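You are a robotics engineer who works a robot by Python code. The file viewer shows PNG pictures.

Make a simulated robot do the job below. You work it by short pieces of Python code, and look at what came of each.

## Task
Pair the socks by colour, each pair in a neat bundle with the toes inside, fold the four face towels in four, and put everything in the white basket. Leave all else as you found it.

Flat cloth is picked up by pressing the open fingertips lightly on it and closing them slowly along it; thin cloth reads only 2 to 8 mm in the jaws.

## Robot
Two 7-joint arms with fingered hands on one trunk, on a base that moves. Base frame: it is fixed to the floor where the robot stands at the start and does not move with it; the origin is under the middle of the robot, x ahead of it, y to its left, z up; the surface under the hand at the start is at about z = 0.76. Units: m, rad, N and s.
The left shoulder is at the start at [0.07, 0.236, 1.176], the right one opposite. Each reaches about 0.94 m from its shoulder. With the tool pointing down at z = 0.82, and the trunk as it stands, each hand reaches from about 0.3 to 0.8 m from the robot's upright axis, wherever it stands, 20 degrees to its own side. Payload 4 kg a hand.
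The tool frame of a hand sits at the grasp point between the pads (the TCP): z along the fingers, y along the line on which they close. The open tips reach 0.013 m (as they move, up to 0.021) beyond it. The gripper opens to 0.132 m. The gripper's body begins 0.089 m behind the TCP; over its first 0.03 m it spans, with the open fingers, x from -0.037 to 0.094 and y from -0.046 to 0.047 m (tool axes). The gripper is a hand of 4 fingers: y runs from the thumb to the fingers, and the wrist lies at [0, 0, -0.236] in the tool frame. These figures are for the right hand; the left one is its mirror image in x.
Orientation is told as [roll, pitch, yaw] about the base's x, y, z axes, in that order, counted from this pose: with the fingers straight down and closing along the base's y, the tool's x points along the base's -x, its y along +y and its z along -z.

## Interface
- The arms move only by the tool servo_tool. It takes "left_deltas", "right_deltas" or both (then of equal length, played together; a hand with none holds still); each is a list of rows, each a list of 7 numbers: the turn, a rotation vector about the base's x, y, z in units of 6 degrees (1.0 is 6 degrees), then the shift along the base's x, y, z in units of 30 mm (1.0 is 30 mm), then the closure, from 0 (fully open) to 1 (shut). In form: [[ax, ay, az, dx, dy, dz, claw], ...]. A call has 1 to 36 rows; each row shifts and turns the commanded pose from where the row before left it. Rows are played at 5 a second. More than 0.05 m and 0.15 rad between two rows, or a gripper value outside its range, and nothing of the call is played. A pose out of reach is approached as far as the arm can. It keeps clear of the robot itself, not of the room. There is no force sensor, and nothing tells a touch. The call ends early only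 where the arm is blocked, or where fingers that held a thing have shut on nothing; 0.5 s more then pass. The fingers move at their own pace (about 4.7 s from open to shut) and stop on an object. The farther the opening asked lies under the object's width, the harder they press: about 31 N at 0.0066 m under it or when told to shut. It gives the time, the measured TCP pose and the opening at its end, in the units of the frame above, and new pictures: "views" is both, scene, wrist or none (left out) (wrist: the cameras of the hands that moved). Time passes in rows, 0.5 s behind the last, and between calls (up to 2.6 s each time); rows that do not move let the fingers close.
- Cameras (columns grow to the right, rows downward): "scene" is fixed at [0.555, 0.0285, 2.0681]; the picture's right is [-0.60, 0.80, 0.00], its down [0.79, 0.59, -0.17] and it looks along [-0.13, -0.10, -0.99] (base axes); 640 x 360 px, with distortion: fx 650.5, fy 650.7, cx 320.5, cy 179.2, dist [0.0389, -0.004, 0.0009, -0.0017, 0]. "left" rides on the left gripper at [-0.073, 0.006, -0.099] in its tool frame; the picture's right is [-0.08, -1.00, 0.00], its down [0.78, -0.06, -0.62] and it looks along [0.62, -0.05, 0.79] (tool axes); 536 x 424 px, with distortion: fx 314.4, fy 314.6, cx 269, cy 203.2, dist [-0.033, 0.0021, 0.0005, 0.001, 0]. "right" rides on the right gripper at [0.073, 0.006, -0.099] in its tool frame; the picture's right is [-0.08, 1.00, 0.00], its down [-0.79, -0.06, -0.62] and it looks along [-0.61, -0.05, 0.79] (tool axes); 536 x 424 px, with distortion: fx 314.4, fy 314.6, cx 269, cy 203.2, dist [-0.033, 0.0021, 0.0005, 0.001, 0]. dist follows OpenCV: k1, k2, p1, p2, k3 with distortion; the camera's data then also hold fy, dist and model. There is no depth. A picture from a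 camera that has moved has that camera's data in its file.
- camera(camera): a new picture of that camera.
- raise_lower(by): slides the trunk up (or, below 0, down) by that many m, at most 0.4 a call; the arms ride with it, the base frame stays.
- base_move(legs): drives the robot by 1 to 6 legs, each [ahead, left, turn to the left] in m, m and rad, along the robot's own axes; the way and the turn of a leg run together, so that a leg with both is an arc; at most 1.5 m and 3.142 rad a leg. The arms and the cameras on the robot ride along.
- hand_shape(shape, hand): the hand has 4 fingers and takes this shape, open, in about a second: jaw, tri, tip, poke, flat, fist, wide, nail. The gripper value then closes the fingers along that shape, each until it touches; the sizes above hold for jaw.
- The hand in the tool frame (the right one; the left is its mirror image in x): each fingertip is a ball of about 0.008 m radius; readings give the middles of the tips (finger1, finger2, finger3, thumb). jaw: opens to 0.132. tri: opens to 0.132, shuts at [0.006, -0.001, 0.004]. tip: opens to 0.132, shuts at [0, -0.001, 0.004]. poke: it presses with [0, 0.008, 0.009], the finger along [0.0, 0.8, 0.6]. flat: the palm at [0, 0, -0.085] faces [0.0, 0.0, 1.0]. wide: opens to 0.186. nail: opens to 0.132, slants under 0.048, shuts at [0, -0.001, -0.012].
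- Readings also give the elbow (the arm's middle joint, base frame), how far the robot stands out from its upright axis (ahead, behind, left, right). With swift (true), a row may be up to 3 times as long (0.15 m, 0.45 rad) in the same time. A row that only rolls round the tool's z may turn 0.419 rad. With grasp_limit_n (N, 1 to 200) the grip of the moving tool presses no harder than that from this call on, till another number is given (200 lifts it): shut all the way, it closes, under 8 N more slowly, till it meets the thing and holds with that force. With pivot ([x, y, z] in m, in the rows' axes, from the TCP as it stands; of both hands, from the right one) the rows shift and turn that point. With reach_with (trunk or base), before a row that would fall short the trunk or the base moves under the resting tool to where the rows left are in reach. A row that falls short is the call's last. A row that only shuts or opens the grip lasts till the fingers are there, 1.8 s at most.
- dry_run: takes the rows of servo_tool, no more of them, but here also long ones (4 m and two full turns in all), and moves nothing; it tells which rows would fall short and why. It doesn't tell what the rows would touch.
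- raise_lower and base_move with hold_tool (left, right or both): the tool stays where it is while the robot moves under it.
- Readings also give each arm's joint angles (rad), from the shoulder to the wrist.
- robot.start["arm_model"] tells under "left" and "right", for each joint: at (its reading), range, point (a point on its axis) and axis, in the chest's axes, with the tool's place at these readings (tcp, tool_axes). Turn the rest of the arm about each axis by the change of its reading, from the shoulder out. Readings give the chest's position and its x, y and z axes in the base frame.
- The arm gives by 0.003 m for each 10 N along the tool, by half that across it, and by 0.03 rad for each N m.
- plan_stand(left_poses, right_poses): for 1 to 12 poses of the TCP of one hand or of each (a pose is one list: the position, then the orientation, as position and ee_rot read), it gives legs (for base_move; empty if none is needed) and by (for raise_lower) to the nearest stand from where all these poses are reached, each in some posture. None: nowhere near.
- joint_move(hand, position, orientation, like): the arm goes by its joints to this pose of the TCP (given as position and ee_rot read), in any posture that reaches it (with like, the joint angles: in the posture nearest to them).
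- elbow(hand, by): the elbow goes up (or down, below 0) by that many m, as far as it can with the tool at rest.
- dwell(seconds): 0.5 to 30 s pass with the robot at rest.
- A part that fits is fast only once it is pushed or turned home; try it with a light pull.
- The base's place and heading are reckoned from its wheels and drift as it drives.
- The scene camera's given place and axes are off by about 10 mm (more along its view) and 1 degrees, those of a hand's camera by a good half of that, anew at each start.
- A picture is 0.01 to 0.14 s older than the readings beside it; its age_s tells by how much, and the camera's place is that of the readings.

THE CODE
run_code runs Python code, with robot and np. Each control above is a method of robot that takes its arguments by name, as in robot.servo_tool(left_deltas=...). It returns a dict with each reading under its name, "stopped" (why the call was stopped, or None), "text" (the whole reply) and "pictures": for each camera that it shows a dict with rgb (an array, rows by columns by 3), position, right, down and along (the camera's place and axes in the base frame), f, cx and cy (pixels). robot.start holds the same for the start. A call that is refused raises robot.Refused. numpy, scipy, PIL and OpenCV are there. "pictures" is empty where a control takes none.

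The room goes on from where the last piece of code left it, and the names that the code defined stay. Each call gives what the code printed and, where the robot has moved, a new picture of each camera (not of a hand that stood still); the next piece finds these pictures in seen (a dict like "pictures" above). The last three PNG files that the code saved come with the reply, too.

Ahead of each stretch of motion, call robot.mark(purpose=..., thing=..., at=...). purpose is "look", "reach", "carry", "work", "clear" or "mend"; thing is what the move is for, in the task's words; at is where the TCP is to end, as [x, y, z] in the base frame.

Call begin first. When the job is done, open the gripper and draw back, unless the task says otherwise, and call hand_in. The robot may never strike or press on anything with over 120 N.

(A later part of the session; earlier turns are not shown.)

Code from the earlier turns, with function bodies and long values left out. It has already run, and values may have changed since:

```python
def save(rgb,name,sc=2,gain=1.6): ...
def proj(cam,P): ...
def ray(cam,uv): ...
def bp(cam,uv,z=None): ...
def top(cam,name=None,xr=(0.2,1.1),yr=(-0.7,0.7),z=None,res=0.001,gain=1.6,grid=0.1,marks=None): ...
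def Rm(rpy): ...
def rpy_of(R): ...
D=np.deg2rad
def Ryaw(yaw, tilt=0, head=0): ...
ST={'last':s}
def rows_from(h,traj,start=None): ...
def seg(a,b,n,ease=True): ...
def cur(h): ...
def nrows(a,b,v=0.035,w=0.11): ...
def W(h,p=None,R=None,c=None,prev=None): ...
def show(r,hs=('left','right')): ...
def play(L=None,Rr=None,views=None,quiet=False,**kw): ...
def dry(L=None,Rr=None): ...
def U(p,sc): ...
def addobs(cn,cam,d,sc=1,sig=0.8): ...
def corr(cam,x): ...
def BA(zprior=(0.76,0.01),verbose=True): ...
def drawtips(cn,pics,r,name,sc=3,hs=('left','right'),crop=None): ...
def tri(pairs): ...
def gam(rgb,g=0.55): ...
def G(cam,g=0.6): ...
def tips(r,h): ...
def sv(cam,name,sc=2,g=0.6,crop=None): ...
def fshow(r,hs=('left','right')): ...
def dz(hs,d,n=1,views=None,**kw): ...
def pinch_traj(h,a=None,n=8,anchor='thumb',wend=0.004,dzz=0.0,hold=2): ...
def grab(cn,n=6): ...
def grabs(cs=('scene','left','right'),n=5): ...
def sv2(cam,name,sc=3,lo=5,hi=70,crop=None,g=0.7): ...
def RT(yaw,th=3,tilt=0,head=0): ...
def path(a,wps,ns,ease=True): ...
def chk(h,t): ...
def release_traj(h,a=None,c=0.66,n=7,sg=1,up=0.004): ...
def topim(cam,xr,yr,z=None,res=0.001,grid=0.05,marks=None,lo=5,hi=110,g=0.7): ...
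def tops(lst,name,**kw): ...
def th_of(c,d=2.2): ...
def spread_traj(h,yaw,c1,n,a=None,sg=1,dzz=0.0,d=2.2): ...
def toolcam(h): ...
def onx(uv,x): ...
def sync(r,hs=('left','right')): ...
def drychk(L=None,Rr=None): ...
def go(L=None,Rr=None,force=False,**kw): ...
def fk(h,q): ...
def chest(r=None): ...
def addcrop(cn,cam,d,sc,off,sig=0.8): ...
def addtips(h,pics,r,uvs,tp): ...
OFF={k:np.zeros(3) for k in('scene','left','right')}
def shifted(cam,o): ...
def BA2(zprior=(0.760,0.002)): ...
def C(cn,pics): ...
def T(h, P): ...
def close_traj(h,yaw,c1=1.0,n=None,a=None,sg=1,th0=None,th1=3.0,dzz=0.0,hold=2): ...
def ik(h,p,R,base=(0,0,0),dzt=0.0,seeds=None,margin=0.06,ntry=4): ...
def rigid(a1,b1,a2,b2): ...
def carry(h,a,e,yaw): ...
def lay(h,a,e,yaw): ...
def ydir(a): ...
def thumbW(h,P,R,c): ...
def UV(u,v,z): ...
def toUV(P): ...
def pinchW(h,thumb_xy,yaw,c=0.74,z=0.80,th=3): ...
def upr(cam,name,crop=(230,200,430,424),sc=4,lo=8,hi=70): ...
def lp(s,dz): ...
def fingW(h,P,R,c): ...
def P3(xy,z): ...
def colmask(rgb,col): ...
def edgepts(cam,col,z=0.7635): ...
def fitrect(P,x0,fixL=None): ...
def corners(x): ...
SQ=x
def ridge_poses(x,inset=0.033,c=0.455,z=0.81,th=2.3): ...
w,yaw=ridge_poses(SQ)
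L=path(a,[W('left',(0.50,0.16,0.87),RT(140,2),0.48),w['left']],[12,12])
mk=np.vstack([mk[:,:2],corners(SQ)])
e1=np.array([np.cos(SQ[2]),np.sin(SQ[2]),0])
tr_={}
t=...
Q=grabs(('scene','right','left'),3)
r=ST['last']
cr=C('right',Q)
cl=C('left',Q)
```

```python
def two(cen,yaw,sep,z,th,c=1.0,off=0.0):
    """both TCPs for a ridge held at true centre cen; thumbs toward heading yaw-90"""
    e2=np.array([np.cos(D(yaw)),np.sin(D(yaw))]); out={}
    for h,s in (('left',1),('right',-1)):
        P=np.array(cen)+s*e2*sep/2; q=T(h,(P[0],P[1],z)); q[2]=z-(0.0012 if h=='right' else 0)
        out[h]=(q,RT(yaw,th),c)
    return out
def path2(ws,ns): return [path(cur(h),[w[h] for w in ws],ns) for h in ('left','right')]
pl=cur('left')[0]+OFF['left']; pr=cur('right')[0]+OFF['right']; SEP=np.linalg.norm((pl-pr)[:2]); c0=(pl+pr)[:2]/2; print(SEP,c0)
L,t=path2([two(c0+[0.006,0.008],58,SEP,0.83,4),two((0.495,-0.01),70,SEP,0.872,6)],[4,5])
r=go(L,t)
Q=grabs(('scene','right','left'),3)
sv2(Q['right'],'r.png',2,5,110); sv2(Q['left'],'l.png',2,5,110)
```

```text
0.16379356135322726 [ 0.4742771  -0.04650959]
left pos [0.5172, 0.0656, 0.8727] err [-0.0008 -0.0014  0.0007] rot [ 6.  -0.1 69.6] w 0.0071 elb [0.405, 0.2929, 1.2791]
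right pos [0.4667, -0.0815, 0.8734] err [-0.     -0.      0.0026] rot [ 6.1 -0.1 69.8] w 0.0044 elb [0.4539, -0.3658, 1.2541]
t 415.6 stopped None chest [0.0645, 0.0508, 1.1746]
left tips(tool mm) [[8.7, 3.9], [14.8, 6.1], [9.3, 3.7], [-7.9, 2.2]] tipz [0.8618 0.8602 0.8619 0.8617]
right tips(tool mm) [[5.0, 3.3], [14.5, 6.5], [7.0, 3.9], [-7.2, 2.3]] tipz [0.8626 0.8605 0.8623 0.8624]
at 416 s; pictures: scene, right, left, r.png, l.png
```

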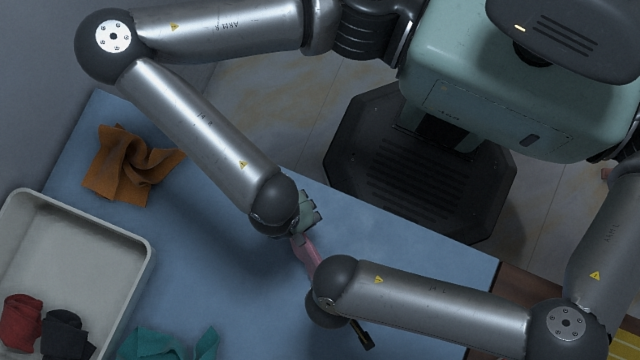

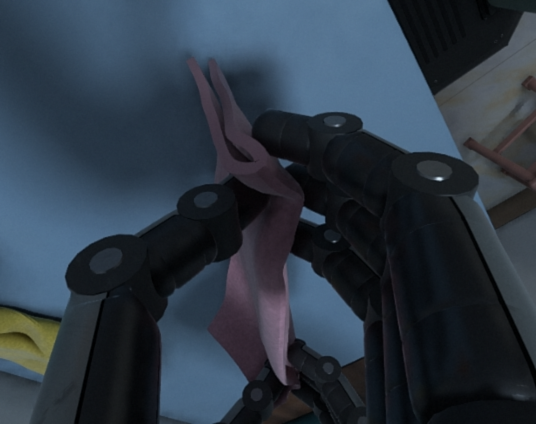

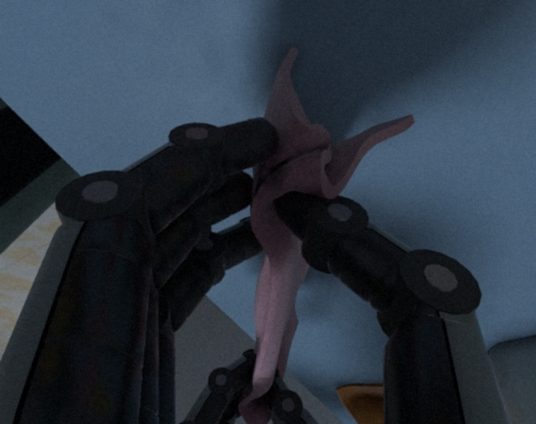

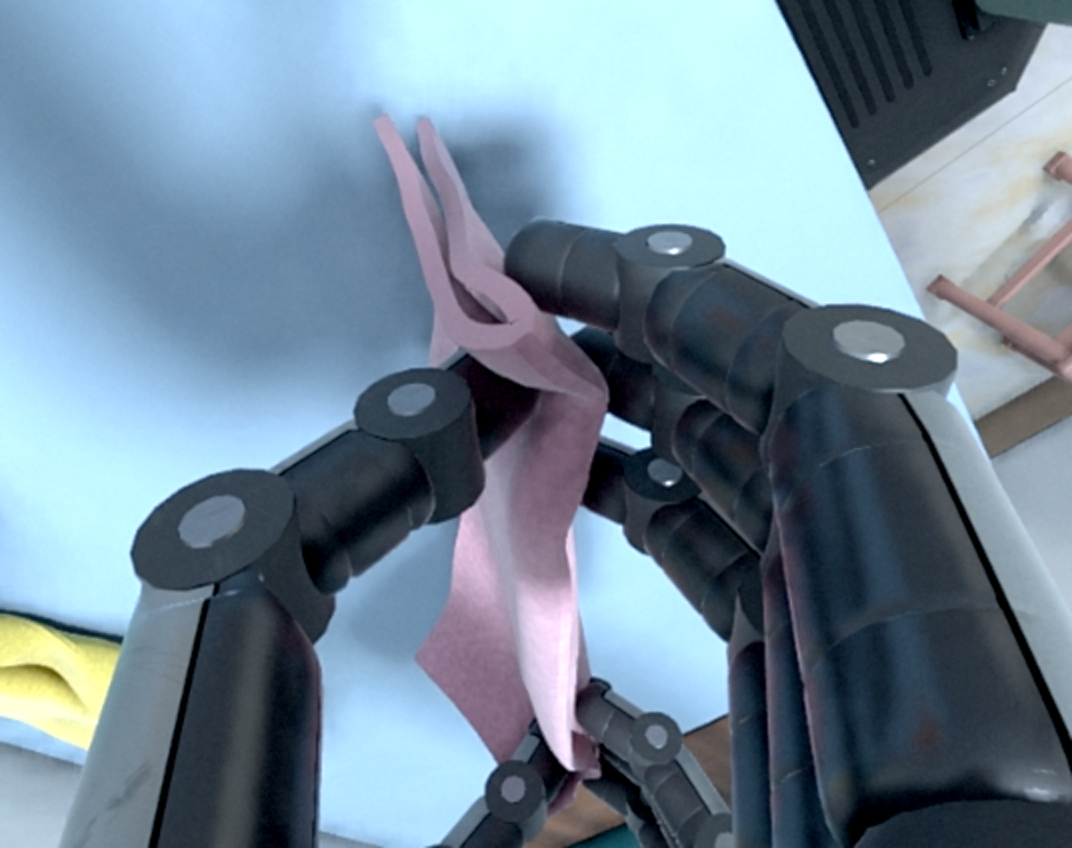

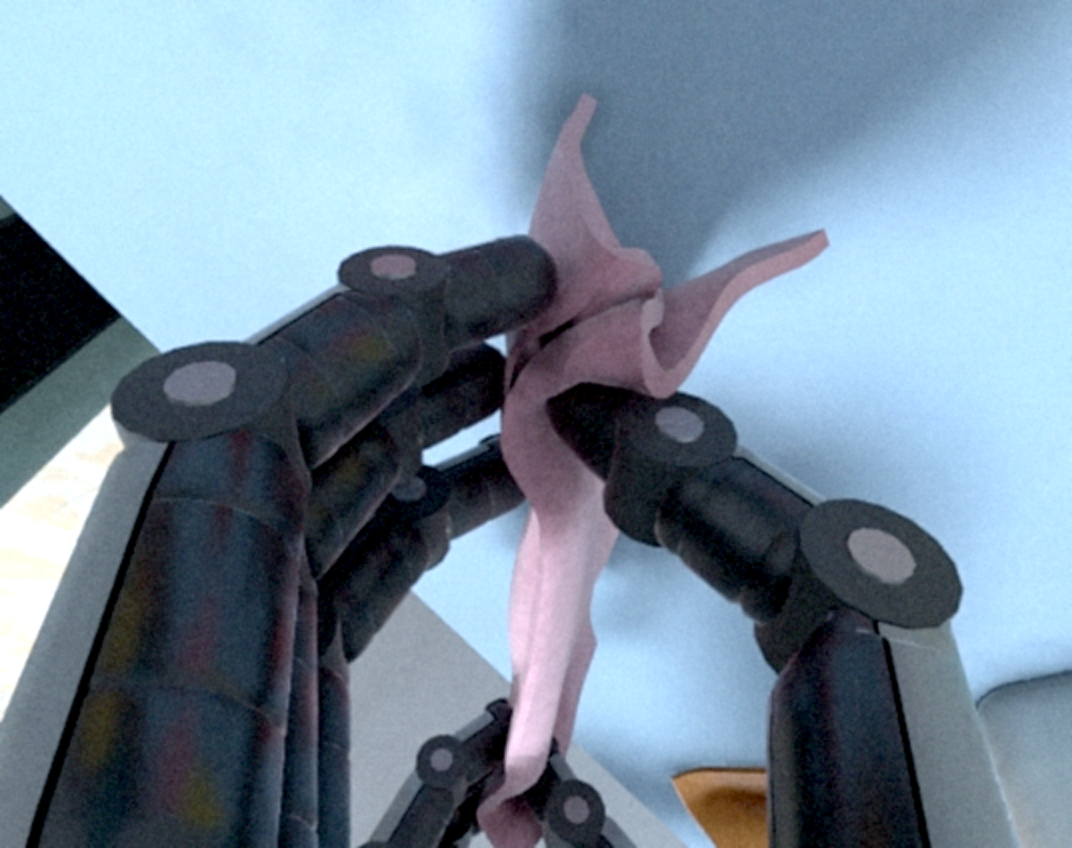

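```python
d=np.array([np.cos(D(165)),np.sin(D(165))]); H=np.array([0.635,-0.045]); YW=75
ws=[two(H-0.005*d,YW,SEP+0.002,0.868,-12),two(H+0.022*d,YW,SEP+0.002,0.838,-22),two(H+0.06*d,YW,SEP+0.002,0.808,-30),two(H+0.095*d,YW,SEP+0.002,0.792,-33)]
L,t=path2(ws,[7,3,3,3])
def release2(ws_end,yaw,th,c1=0.6,n=7,back=0.075):
    out={}
    for h in ('left','right'):
        a=ws_end[h]; tr=[]
        for i in range(1,n+1):
            c=1-(1-c1)*i/n; tr.append((a[0]+a[1][:,1]*0.02*(1-c)-a[1][:,2]*0.012*i/n,a[1],c))
        e=tr[-1]; tr+=seg(e,(e[0]-a[1][:,2]*back,RT(yaw,th*0.6),c1),6); out[h]=tr
    return out
rel=release2(ws[-1],YW,-33)
print(drychk(L+rel['left'],t+rel['right']))
r=go(L,t)
Q=grabs(('scene','right','left'),3)
sv2(Q['right'],'r.png',2,5,110); sv2(Q['left'],'l.png',2,5,110)
```

```text
DRY: right hand would fall short: row 26, 27, 28, 29 (row 26: joint 4, 5 at its end (1 is at the shoulder); short by 0.018 m and 0.052 rad; the last pose is in reach with the trunk moved by 0.1 m; with reach_with the robot looks for a place from which the rows are in reach)
left fingertips at the last pose, as now bent (base frame): [[0.506, 0.096, 0.855], [0.495, 0.075, 0.851], [0.494, 0.052, 0.855], [0.515, 0.07, 0.863]]
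right fingertips at the last pose, as now bent (base frame): [[0.46, -0.102, 0.857], [0.459, -0.078, 0.852], [0.47, -0.057, 0.856], [0.476, -0.082, 0.862]]
False
left pos [0.5583, 0.0592, 0.7935] err [-0.0014 -0.0005  0.0015] rot [-32.4  -0.1  75. ] w 0.0065 elb [0.415, 0.3348, 1.2268]
right pos [0.5215, -0.0945, 0.7931] err [-0.      0.0005  0.0023] rot [-32.8   0.   74.8] w 0.0044 elb [0.526, -0.1898, 1.239]
t 419.3 stopped None chest [0.0642, 0.052, 1.1764]
left tips(tool mm) [[8.2, 3.1], [14.1, 5.8], [9.3, 3.7], [-9.6, 2.0]] tipz [0.7785 0.773  0.7773 0.789 ]
right tips(tool mm) [[5.0, 3.3], [13.0, 6.7], [7.0, 3.9], [-7.2, 2.3]] tipz [0.7796 0.7724 0.778  0.7871]
at 419 s; pictures: scene, right, left, r.png, l.png
```

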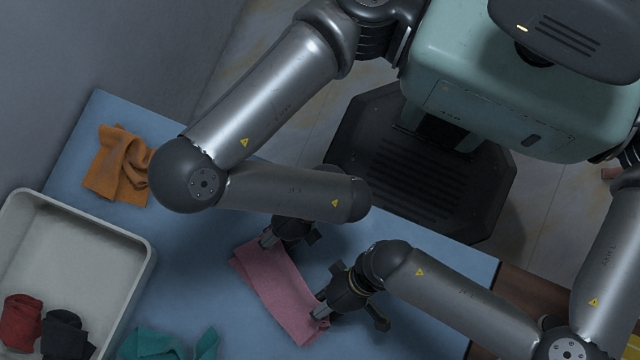

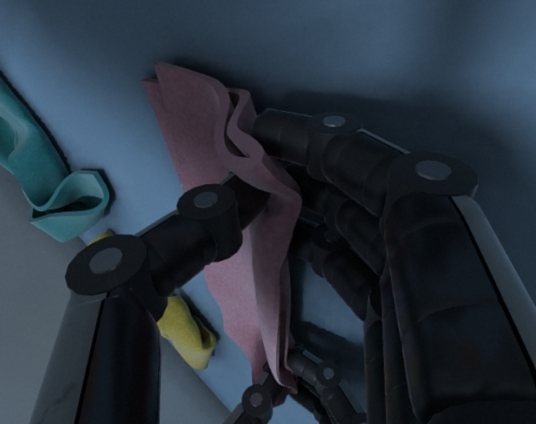

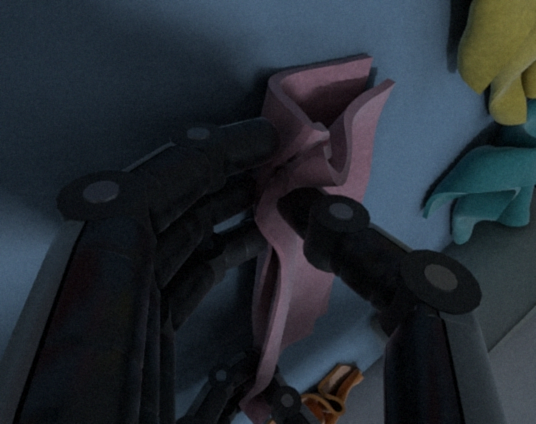

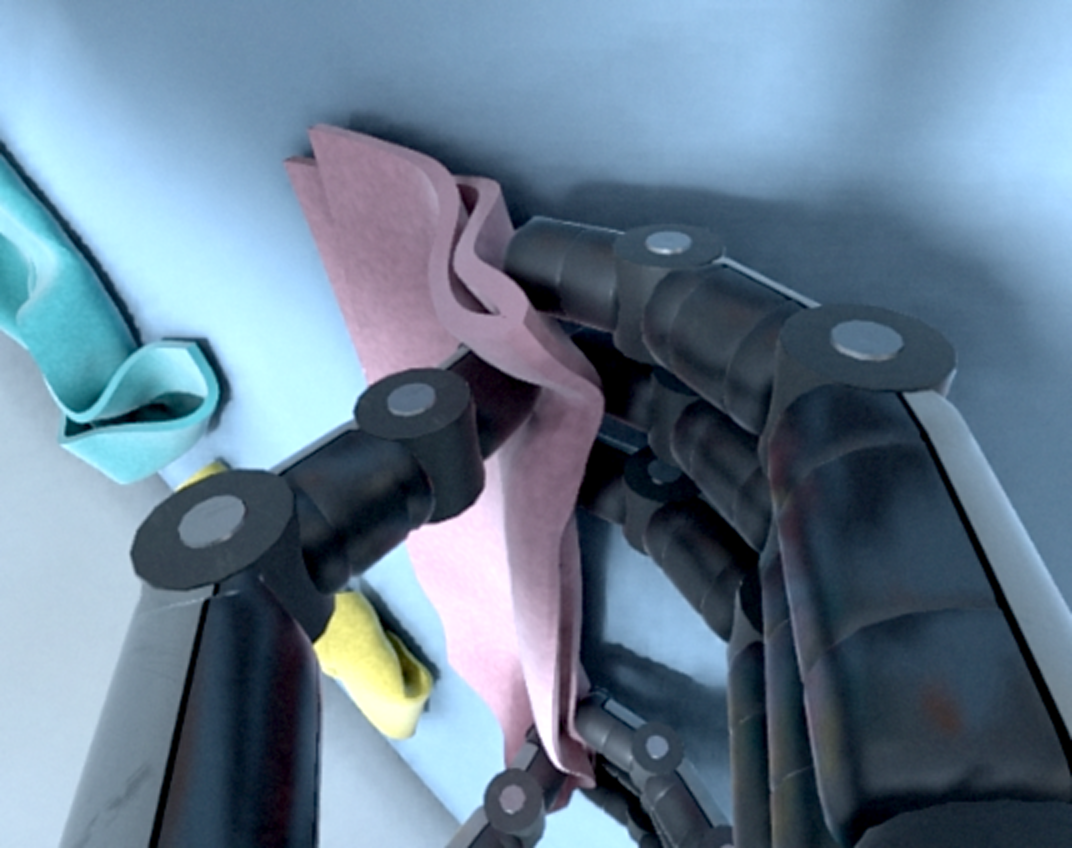

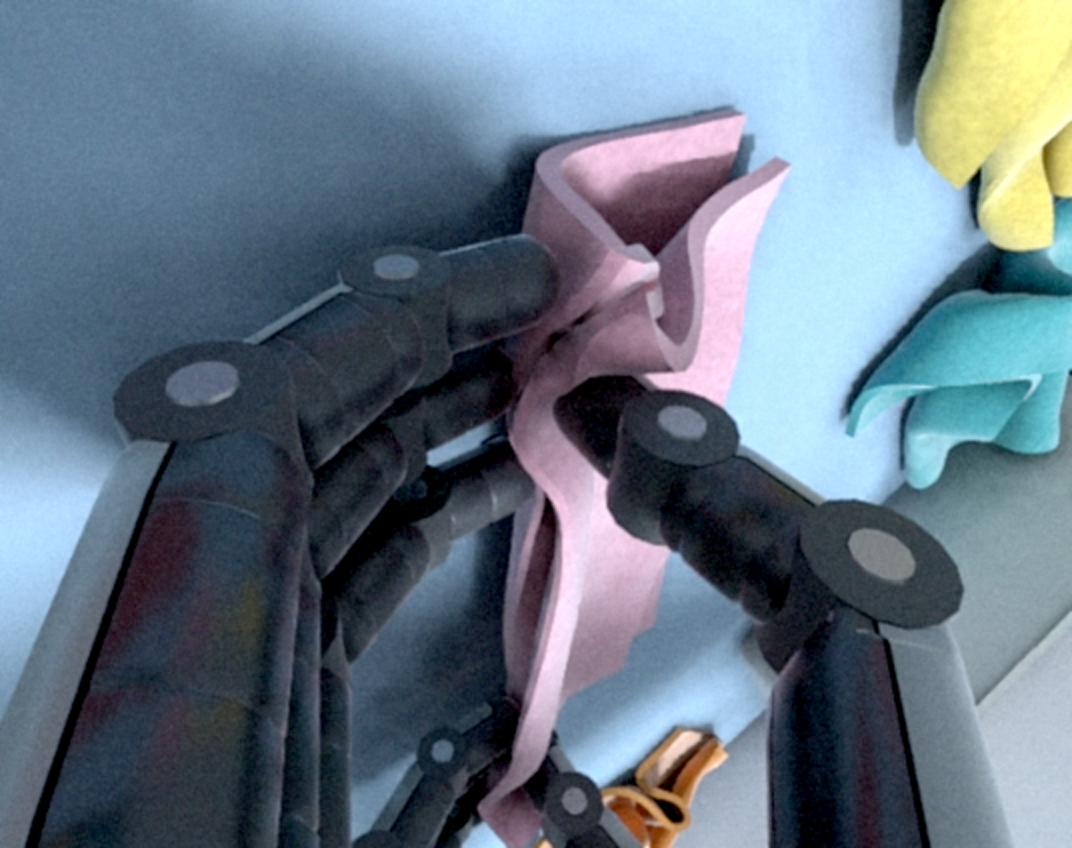

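```python
robot.mark(purpose='clear',thing='pink towel',at=[0.49,-0.09,0.85])
def release_f(h,yaw,th0,th1,fwd=0.055,c1=0.6,n=8,up=0.065,sg=1):
    """sg=1: fingers lead (are under the fold); sg=-1: thumb leads"""
    a=cur(h); dd=sg*np.array([np.cos(D(yaw+90)),np.sin(D(yaw+90)),0])
    loc=lambda c: np.array([0,sg*(0.010+0.066*(1-c)),0.005])
    P0=a[0]+a[1]@loc(0.97); tr=[]
    for i in range(1,n+1):
        f=i/n; c=1-(1-c1)*f; R=RT(yaw,th0+(th1-th0)*f)
        tr.append((P0+dd*fwd*f+np.array([0,0,0.002*f])-R@loc(min(c,0.97)),R,c))
    e=tr[-1]; tr+=seg(e,(e[0]+np.array([0,0,up])+dd*0.005,RT(yaw,0),c1-0.1),5)
    return tr
L=release_f('left',YW,-33,-18); t=release_f('right',YW,-33,-14)
r=go(L,t)
Q=grabs(('scene','right','left'),3)
sv2(Q['right'],'r.png',2,5,110); sv2(Q['left'],'l.png',2,5,110)
tops((('scene',Q),('right',Q),('left',Q)),'t.png',xr=(0.42,0.70),yr=(-0.20,0.14),res=0.0008,z=0.768,hi=130)
```

```text
left pos [0.526, 0.0675, 0.8657] err [-0.0006 -0.0011  0.0014] rot [ 0.1 -0.2 74.9] w 0.0636 elb [0.4059, 0.3119, 1.2769]
right pos [0.4885, -0.0859, 0.8636] err [-0.0009  0.0005  0.0029] rot [ 0.2 -0.2 74.9] w 0.0643 elb [0.4581, -0.3509, 1.276]
t 422.4 stopped None chest [0.0642, 0.0509, 1.1755]
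left tips(tool mm) [[39.8, 5.9], [40.5, 6.4], [39.6, 5.8], [-40.8, 3.8]] tipz [0.852  0.8514 0.8519 0.8538]
right tips(tool mm) [[41.4, 5.1], [39.3, 5.4], [40.2, 5.0], [-42.4, 3.5]] tipz [0.8506 0.8504 0.8509 0.8519]
at 422 s; pictures: scene, right, left, r.png, l.png, t.png
```

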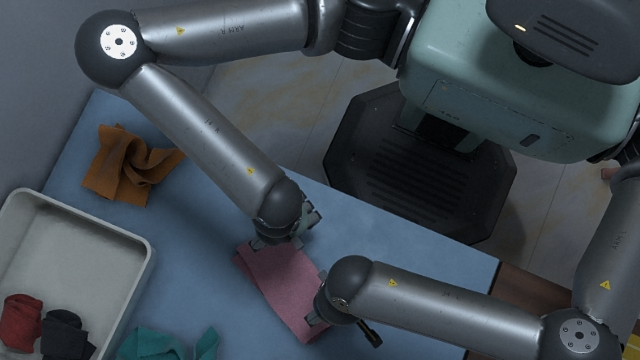

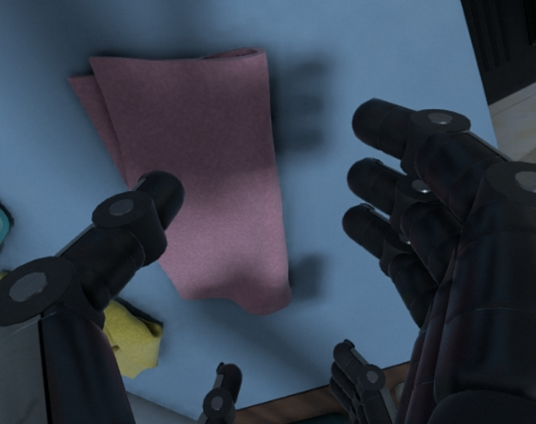

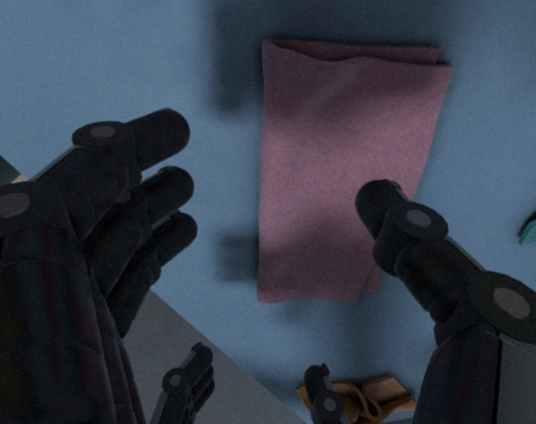

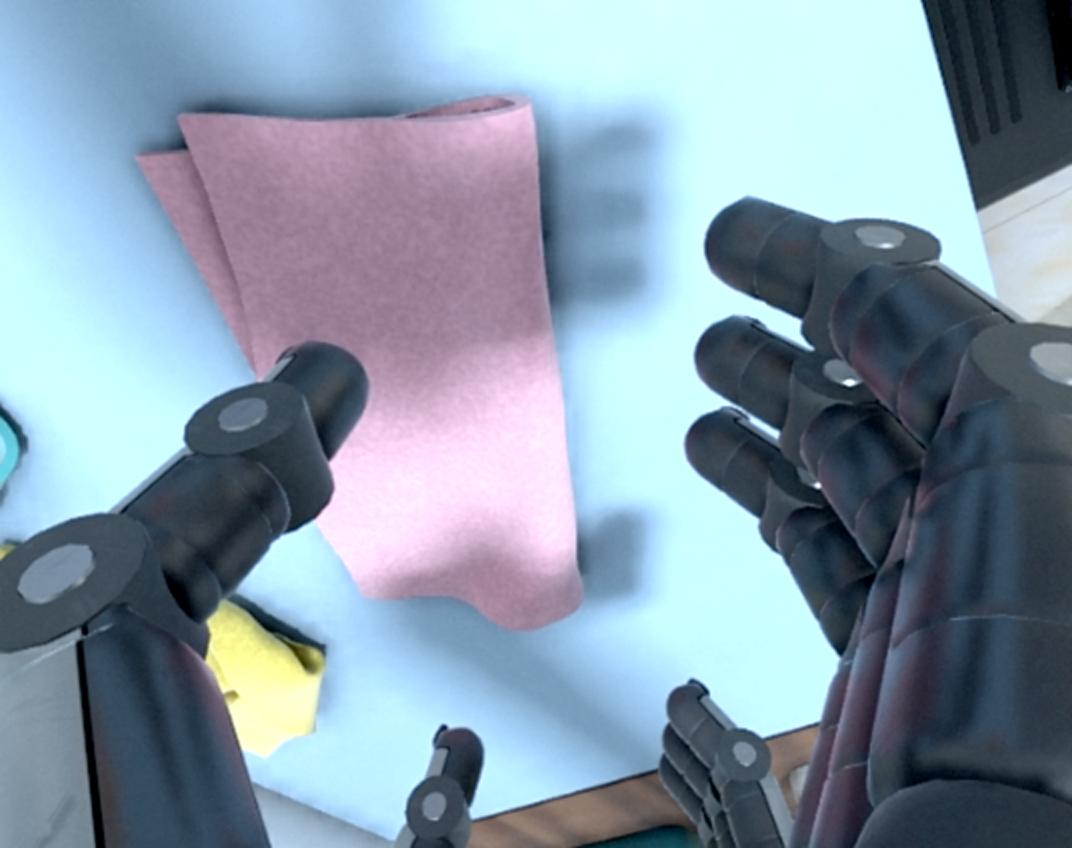

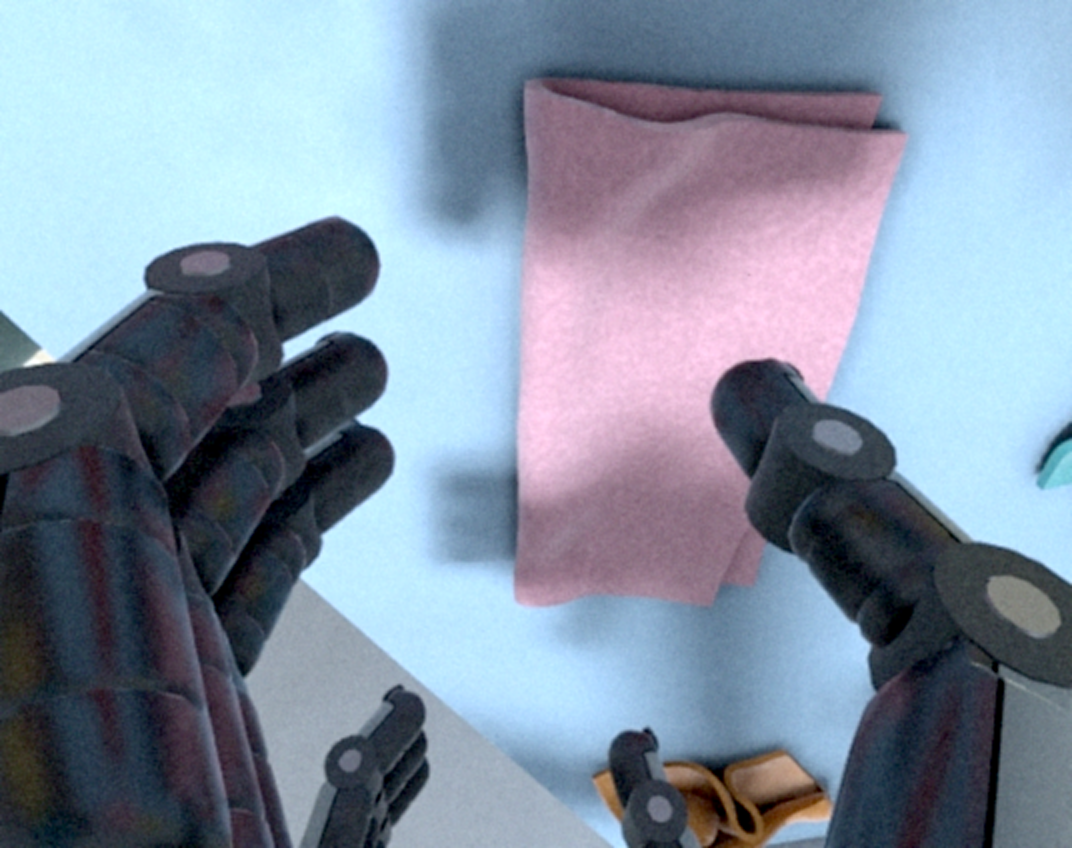

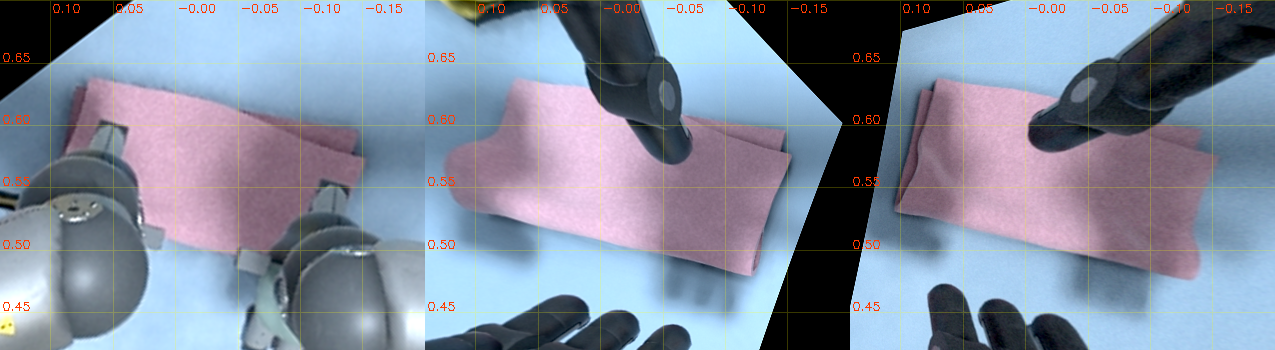

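```python
robot.mark(purpose='reach',thing='middle of the half-folded pink towel',at=[0.558,-0.018,0.776])
a=cur('left'); b=cur('right')
L=path(a,[W('left',(0.53,0.20,0.89),RT(110,2),0.45),W('left',(0.60,0.26,0.90),RT(150,2),0.35)],[6,7])
q=T('right',(0.558,-0.023,0.815)); 
t=[b]*2+seg(b,W('right',q,RT(166,2),0.38),14)
r=go(L,t)
Q=grabs(('scene','right','left'),4)
sv2(Q['left'],'l.png',2,5,130); sv2(Q['right'],'r.png',2,5,110)
tops((('scene',Q),('right',Q)),'t.png',xr=(0.44,0.68),yr=(-0.18,0.14),res=0.0005,z=0.768,hi=130,marks=tips(r,'right')+OFF['right'])
```

```text
left pos [0.5996, 0.2584, 0.9014] err [-0.0004 -0.0016  0.0014] rot [  2.2  -0.3 149.9] w 0.0847 elb [0.3749, 0.4361, 1.278]
right pos [0.558, -0.017, 0.8183] err [0.0003 0.0005 0.0029] rot [  2.   -0.4 165.8] w 0.0809 elb [0.5068, -0.2521, 1.2689]
t 426.7 stopped None chest [0.0647, 0.0521, 1.1754]
left tips(tool mm) [[49.8, 5.9], [49.7, 5.8], [50.3, 5.9], [-53.8, 4.3]] tipz [0.8895 0.8895 0.8893 0.8871]
right tips(tool mm) [[47.8, 5.7], [47.7, 5.2], [49.5, 4.9], [-50.7, 3.9]] tipz [0.8061 0.8068 0.8073 0.8046]
at 427 s; pictures: scene, right, left, l.png, r.png, t.png
```

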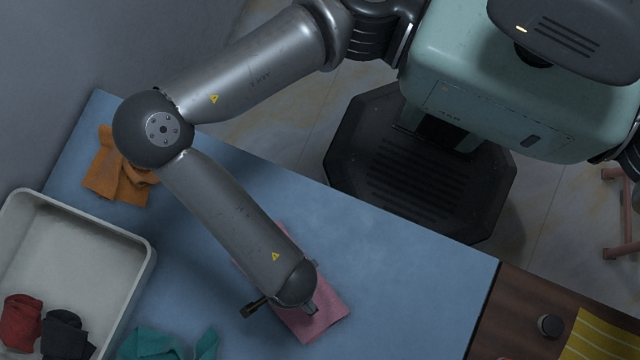

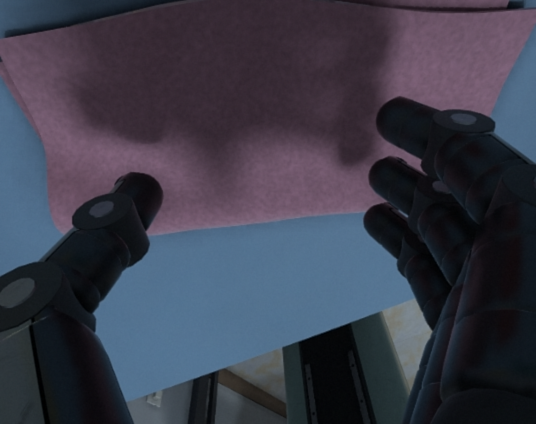

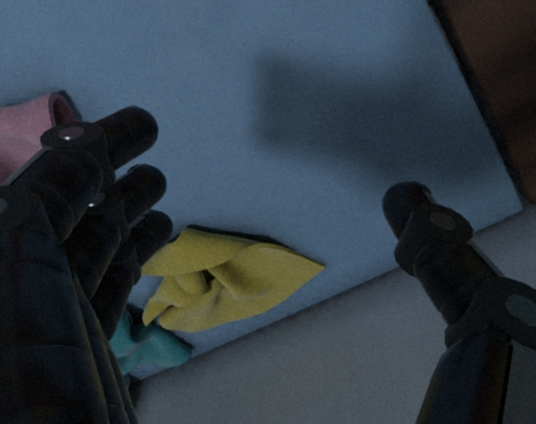

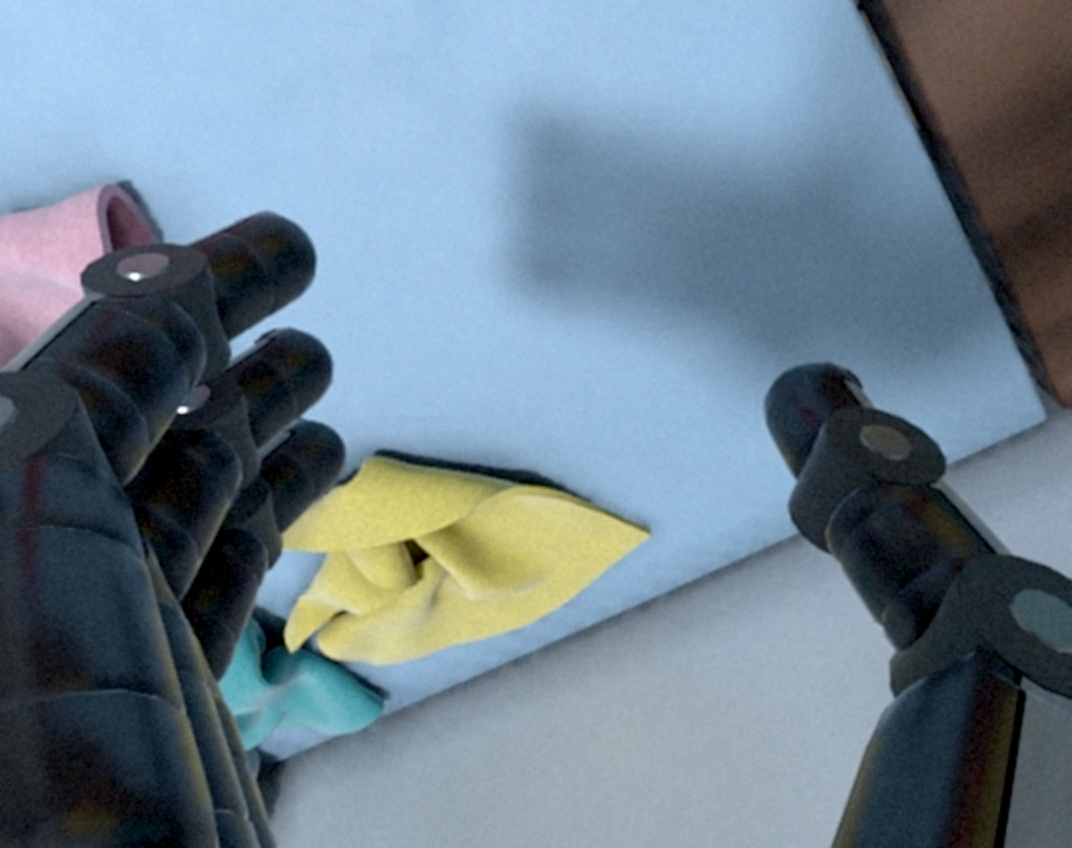

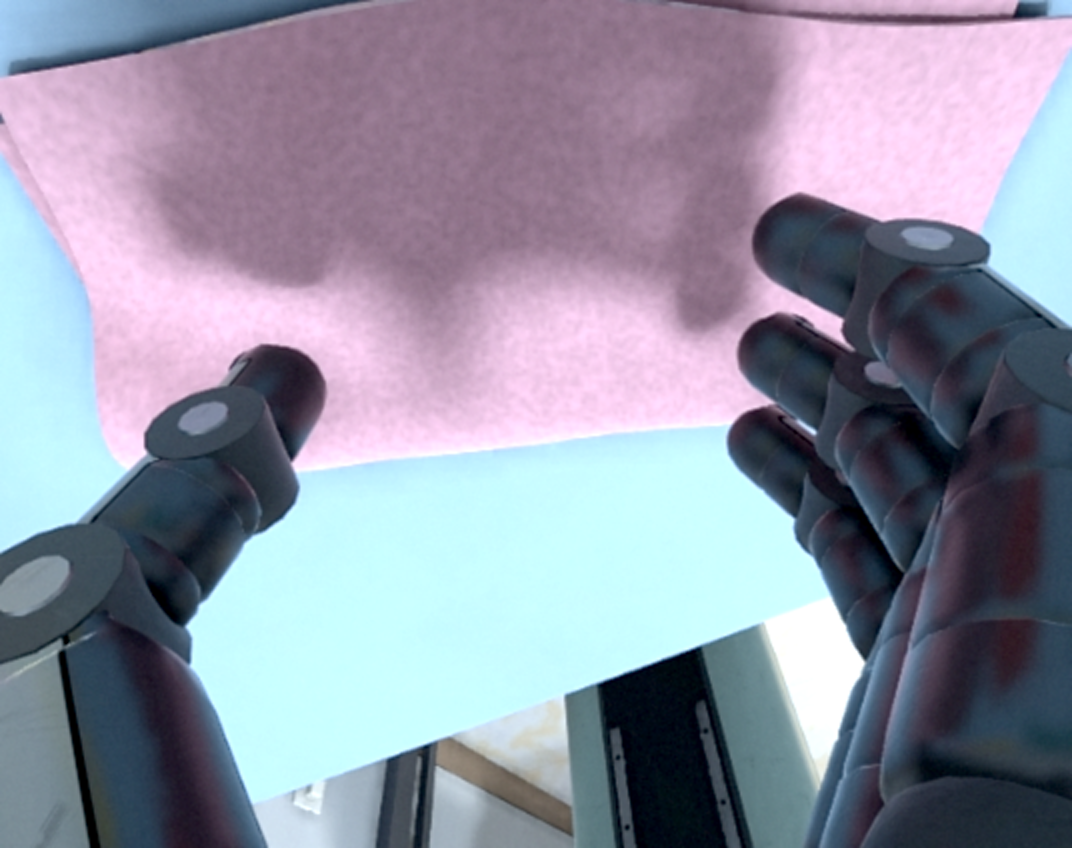

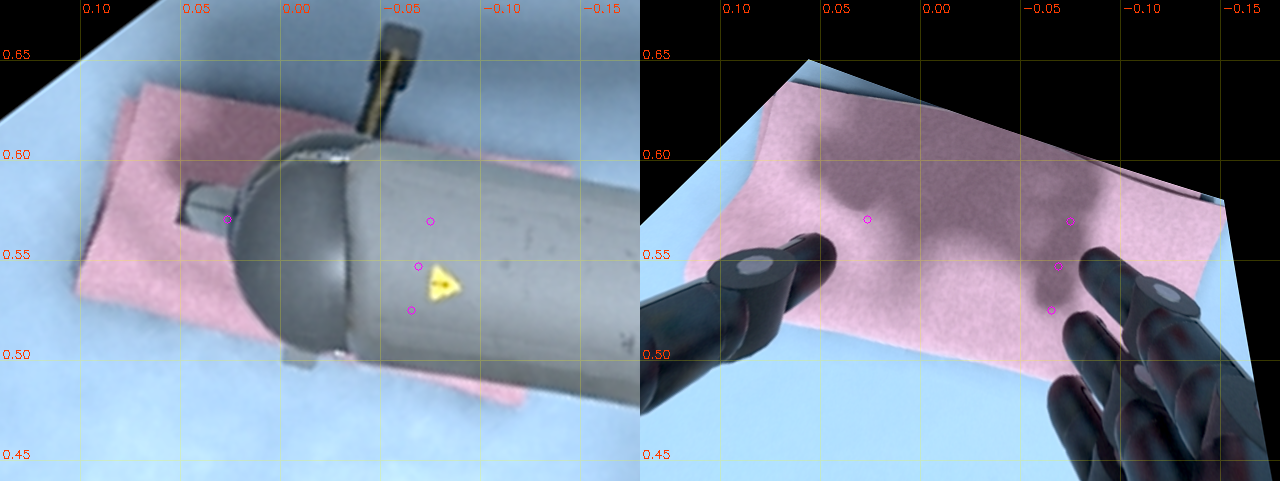

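```python
b=cur('right'); p=b[0]+np.array([-0.002,-0.003,0]); p[2]=0.7745
t=seg(b,W('right',p,RT(166,1.8),0.38),4); t+=[t[-1]]
r=go(None,t,grasp_limit_n=12)
t=close_traj('right',166,c1=0.93,n=15,sg=0,th1=4.0,dzz=0.0)
r=go(None,t)
Q=grabs(('scene','right','left'),3)
sv2(Q['right'],'r.png',2,5,110)
tops((('scene',Q),('right',Q)),'t.png',xr=(0.44,0.68),yr=(-0.18,0.14),res=0.0005,z=0.768,hi=130,marks=tips(r,'right')+OFF['right'])
```

```text
right pos [0.5557, -0.0198, 0.7786] err [-0.      0.0007  0.0041] rot [  2.   -0.3 165.9] w 0.0809 elb [0.515, -0.247, 1.2441]
t 427.9 stopped None chest [0.0642, 0.0522, 1.1755]
right tips(tool mm) [[47.8, 5.7], [47.7, 5.2], [49.5, 4.9], [-51.5, 3.5]] tipz [0.7665 0.7671 0.7675 0.7653]
right pos [0.5556, -0.0196, 0.7777] err [-0.0001  0.0009  0.0032] rot [  4.   -0.3 165.9] w 0.015 elb [0.517, -0.235, 1.2439]
t 431.8 stopped None chest [0.0645, 0.0523, 1.1754]
right tips(tool mm) [[13.1, 4.0], [17.6, 5.5], [12.9, 3.7], [-9.9, 0.8]] tipz [0.7665 0.7654 0.767  0.7682]
at 432 s; pictures: scene, right, r.png, t.png
```

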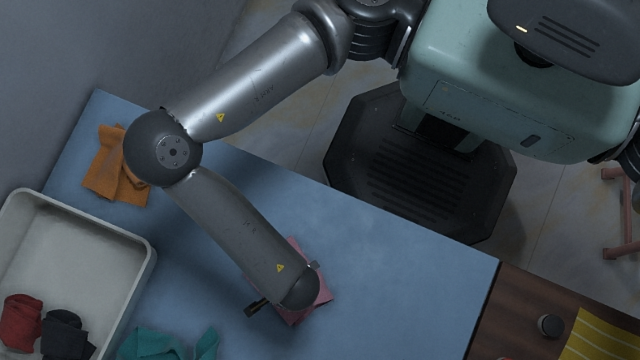

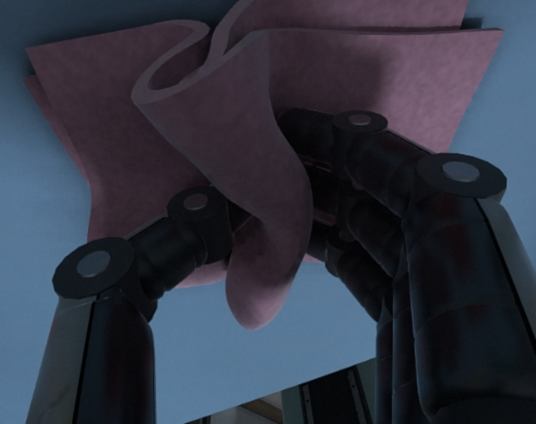

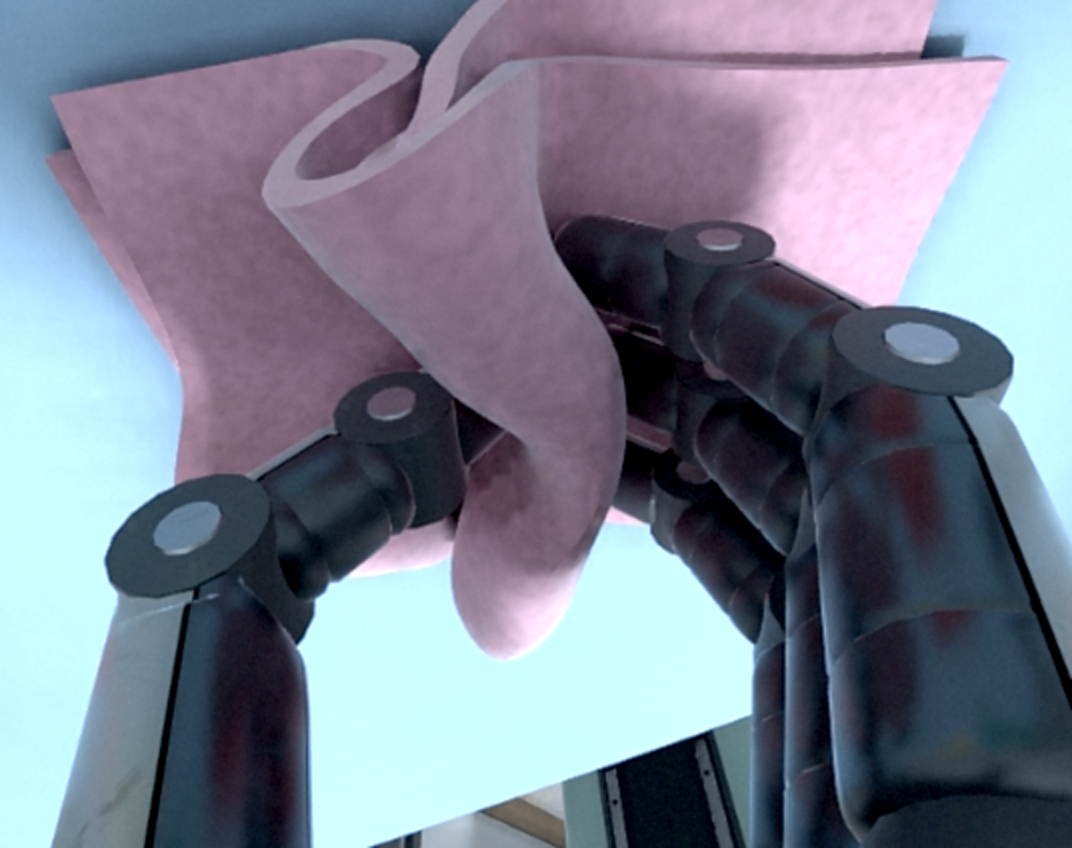

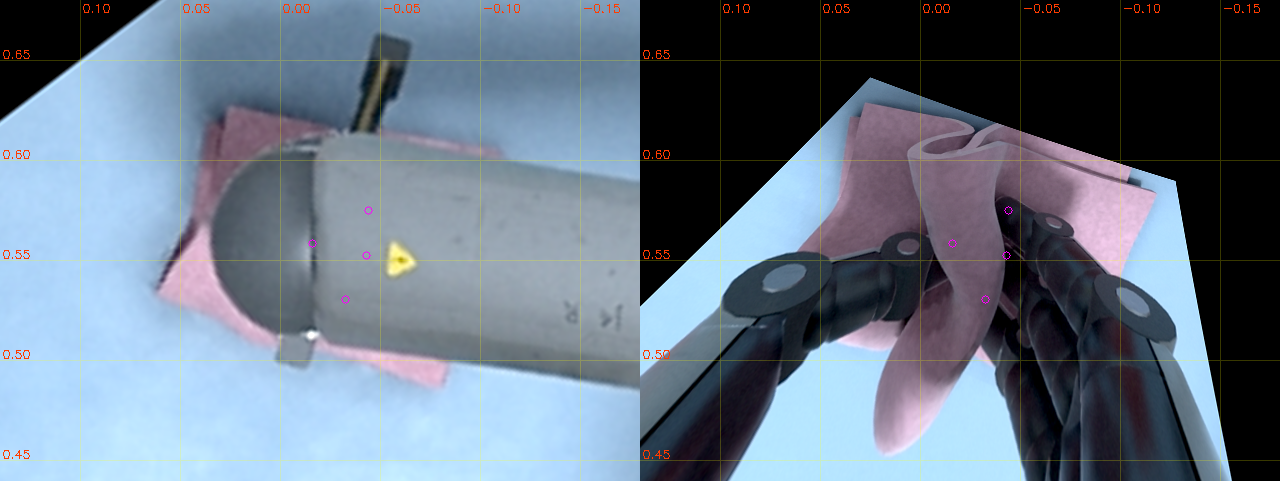

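```python
robot.mark(purpose='carry',thing='pink towel folded in four',at=[0.77,-0.30,0.80])
b=cur('right')
t=path(b,[W('right',b[0]+np.array([0.003,-0.003,0.08]),RT(163,1),0.92),W('right',(0.60,-0.08,0.96),RT(145,0),0.92)],[5,5])
r=go(None,t)
Q=grabs(('scene','right','left'),3)
sv2(Q['right'],'r.png',2,5,110)
```

```text
right pos [0.6002, -0.0803, 0.9627] err [ 0.0002 -0.0003  0.0027] rot [ 1.000e-01 -1.000e-01  1.449e+02] w 0.0126 elb [0.4502, -0.325, 1.3289]
t 434.3 stopped None chest [0.0645, 0.0519, 1.1744]
right tips(tool mm) [[10.1, 3.7], [16.8, 5.3], [10.7, 2.8], [-9.9, 0.8]] tipz [0.951  0.9494 0.952  0.9539]
at 435 s; pictures: scene, right, r.png
```

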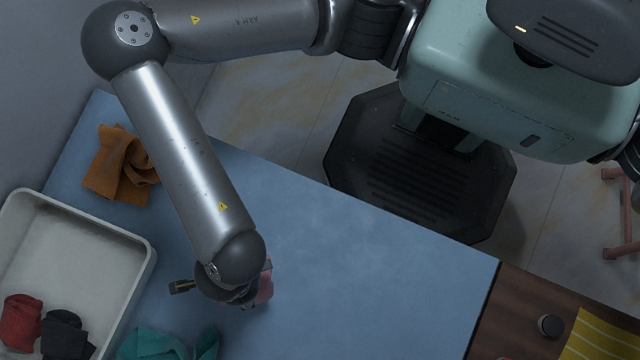

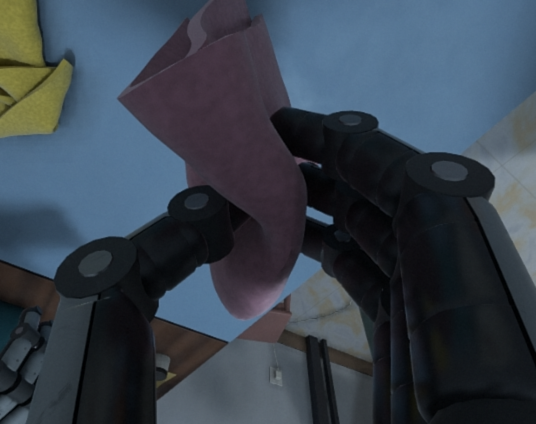

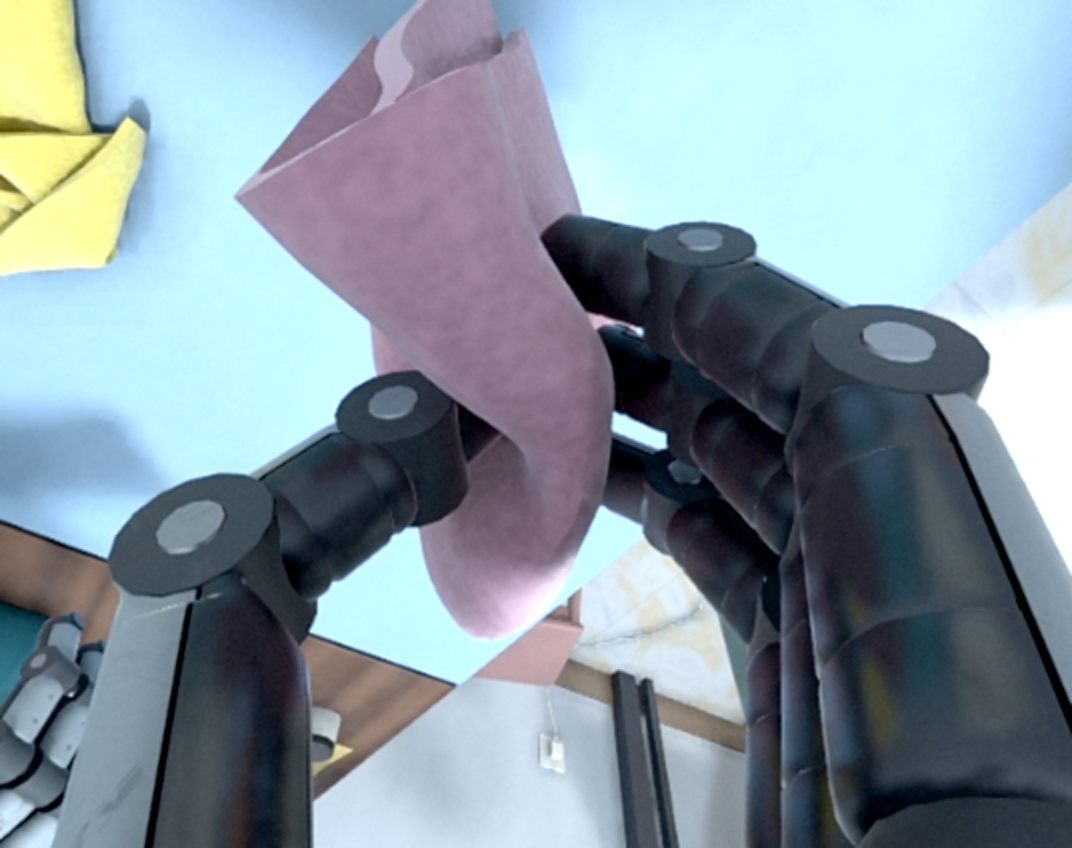

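```python
b=cur('right'); V=-0.484; YB=103.5
def RW(u,v,z,th,c=0.92,yaw=YB,tilt=0,head=0):
    q=T('right',UV(u,v,z)); q[2]=z-0.002
    return (q,RT(yaw,th,tilt,head),c)
t=path(b,[RW(0.69,-0.40,0.975,-4,yaw=122),RW(0.738,V,0.92,-14),RW(0.738,V,0.85,-18),RW(0.716,V,0.818,-16),RW(0.686,V,0.797,-12)],[7,5,4,3,3])
r=go(None,t); print(r['stands out'])
Q=grabs(('scene','right'),3)
sv2(Q['right'],'r.png',2,5,110); sv2(Q['scene'],'s.png',5,5,150,crop=(0,180,200,360))
```

```text
right pos [0.7796, -0.3046, 0.7976] err [-0.0002  0.0004  0.0026] rot [-12.    0.  103.4] w 0.0088 elb [0.449, -0.3849, 1.197]
t 440.1 stopped None chest [0.0649, 0.0511, 1.1756]
right tips(tool mm) [[13.4, 5.1], [14.9, 5.8], [12.6, 4.0], [-12.7, 4.6]] tipz [0.7818 0.7808 0.7831 0.7877]
[0.67, 0.29, 0.38, 0.61]
at 440 s; pictures: scene, right, r.png, s.png
```

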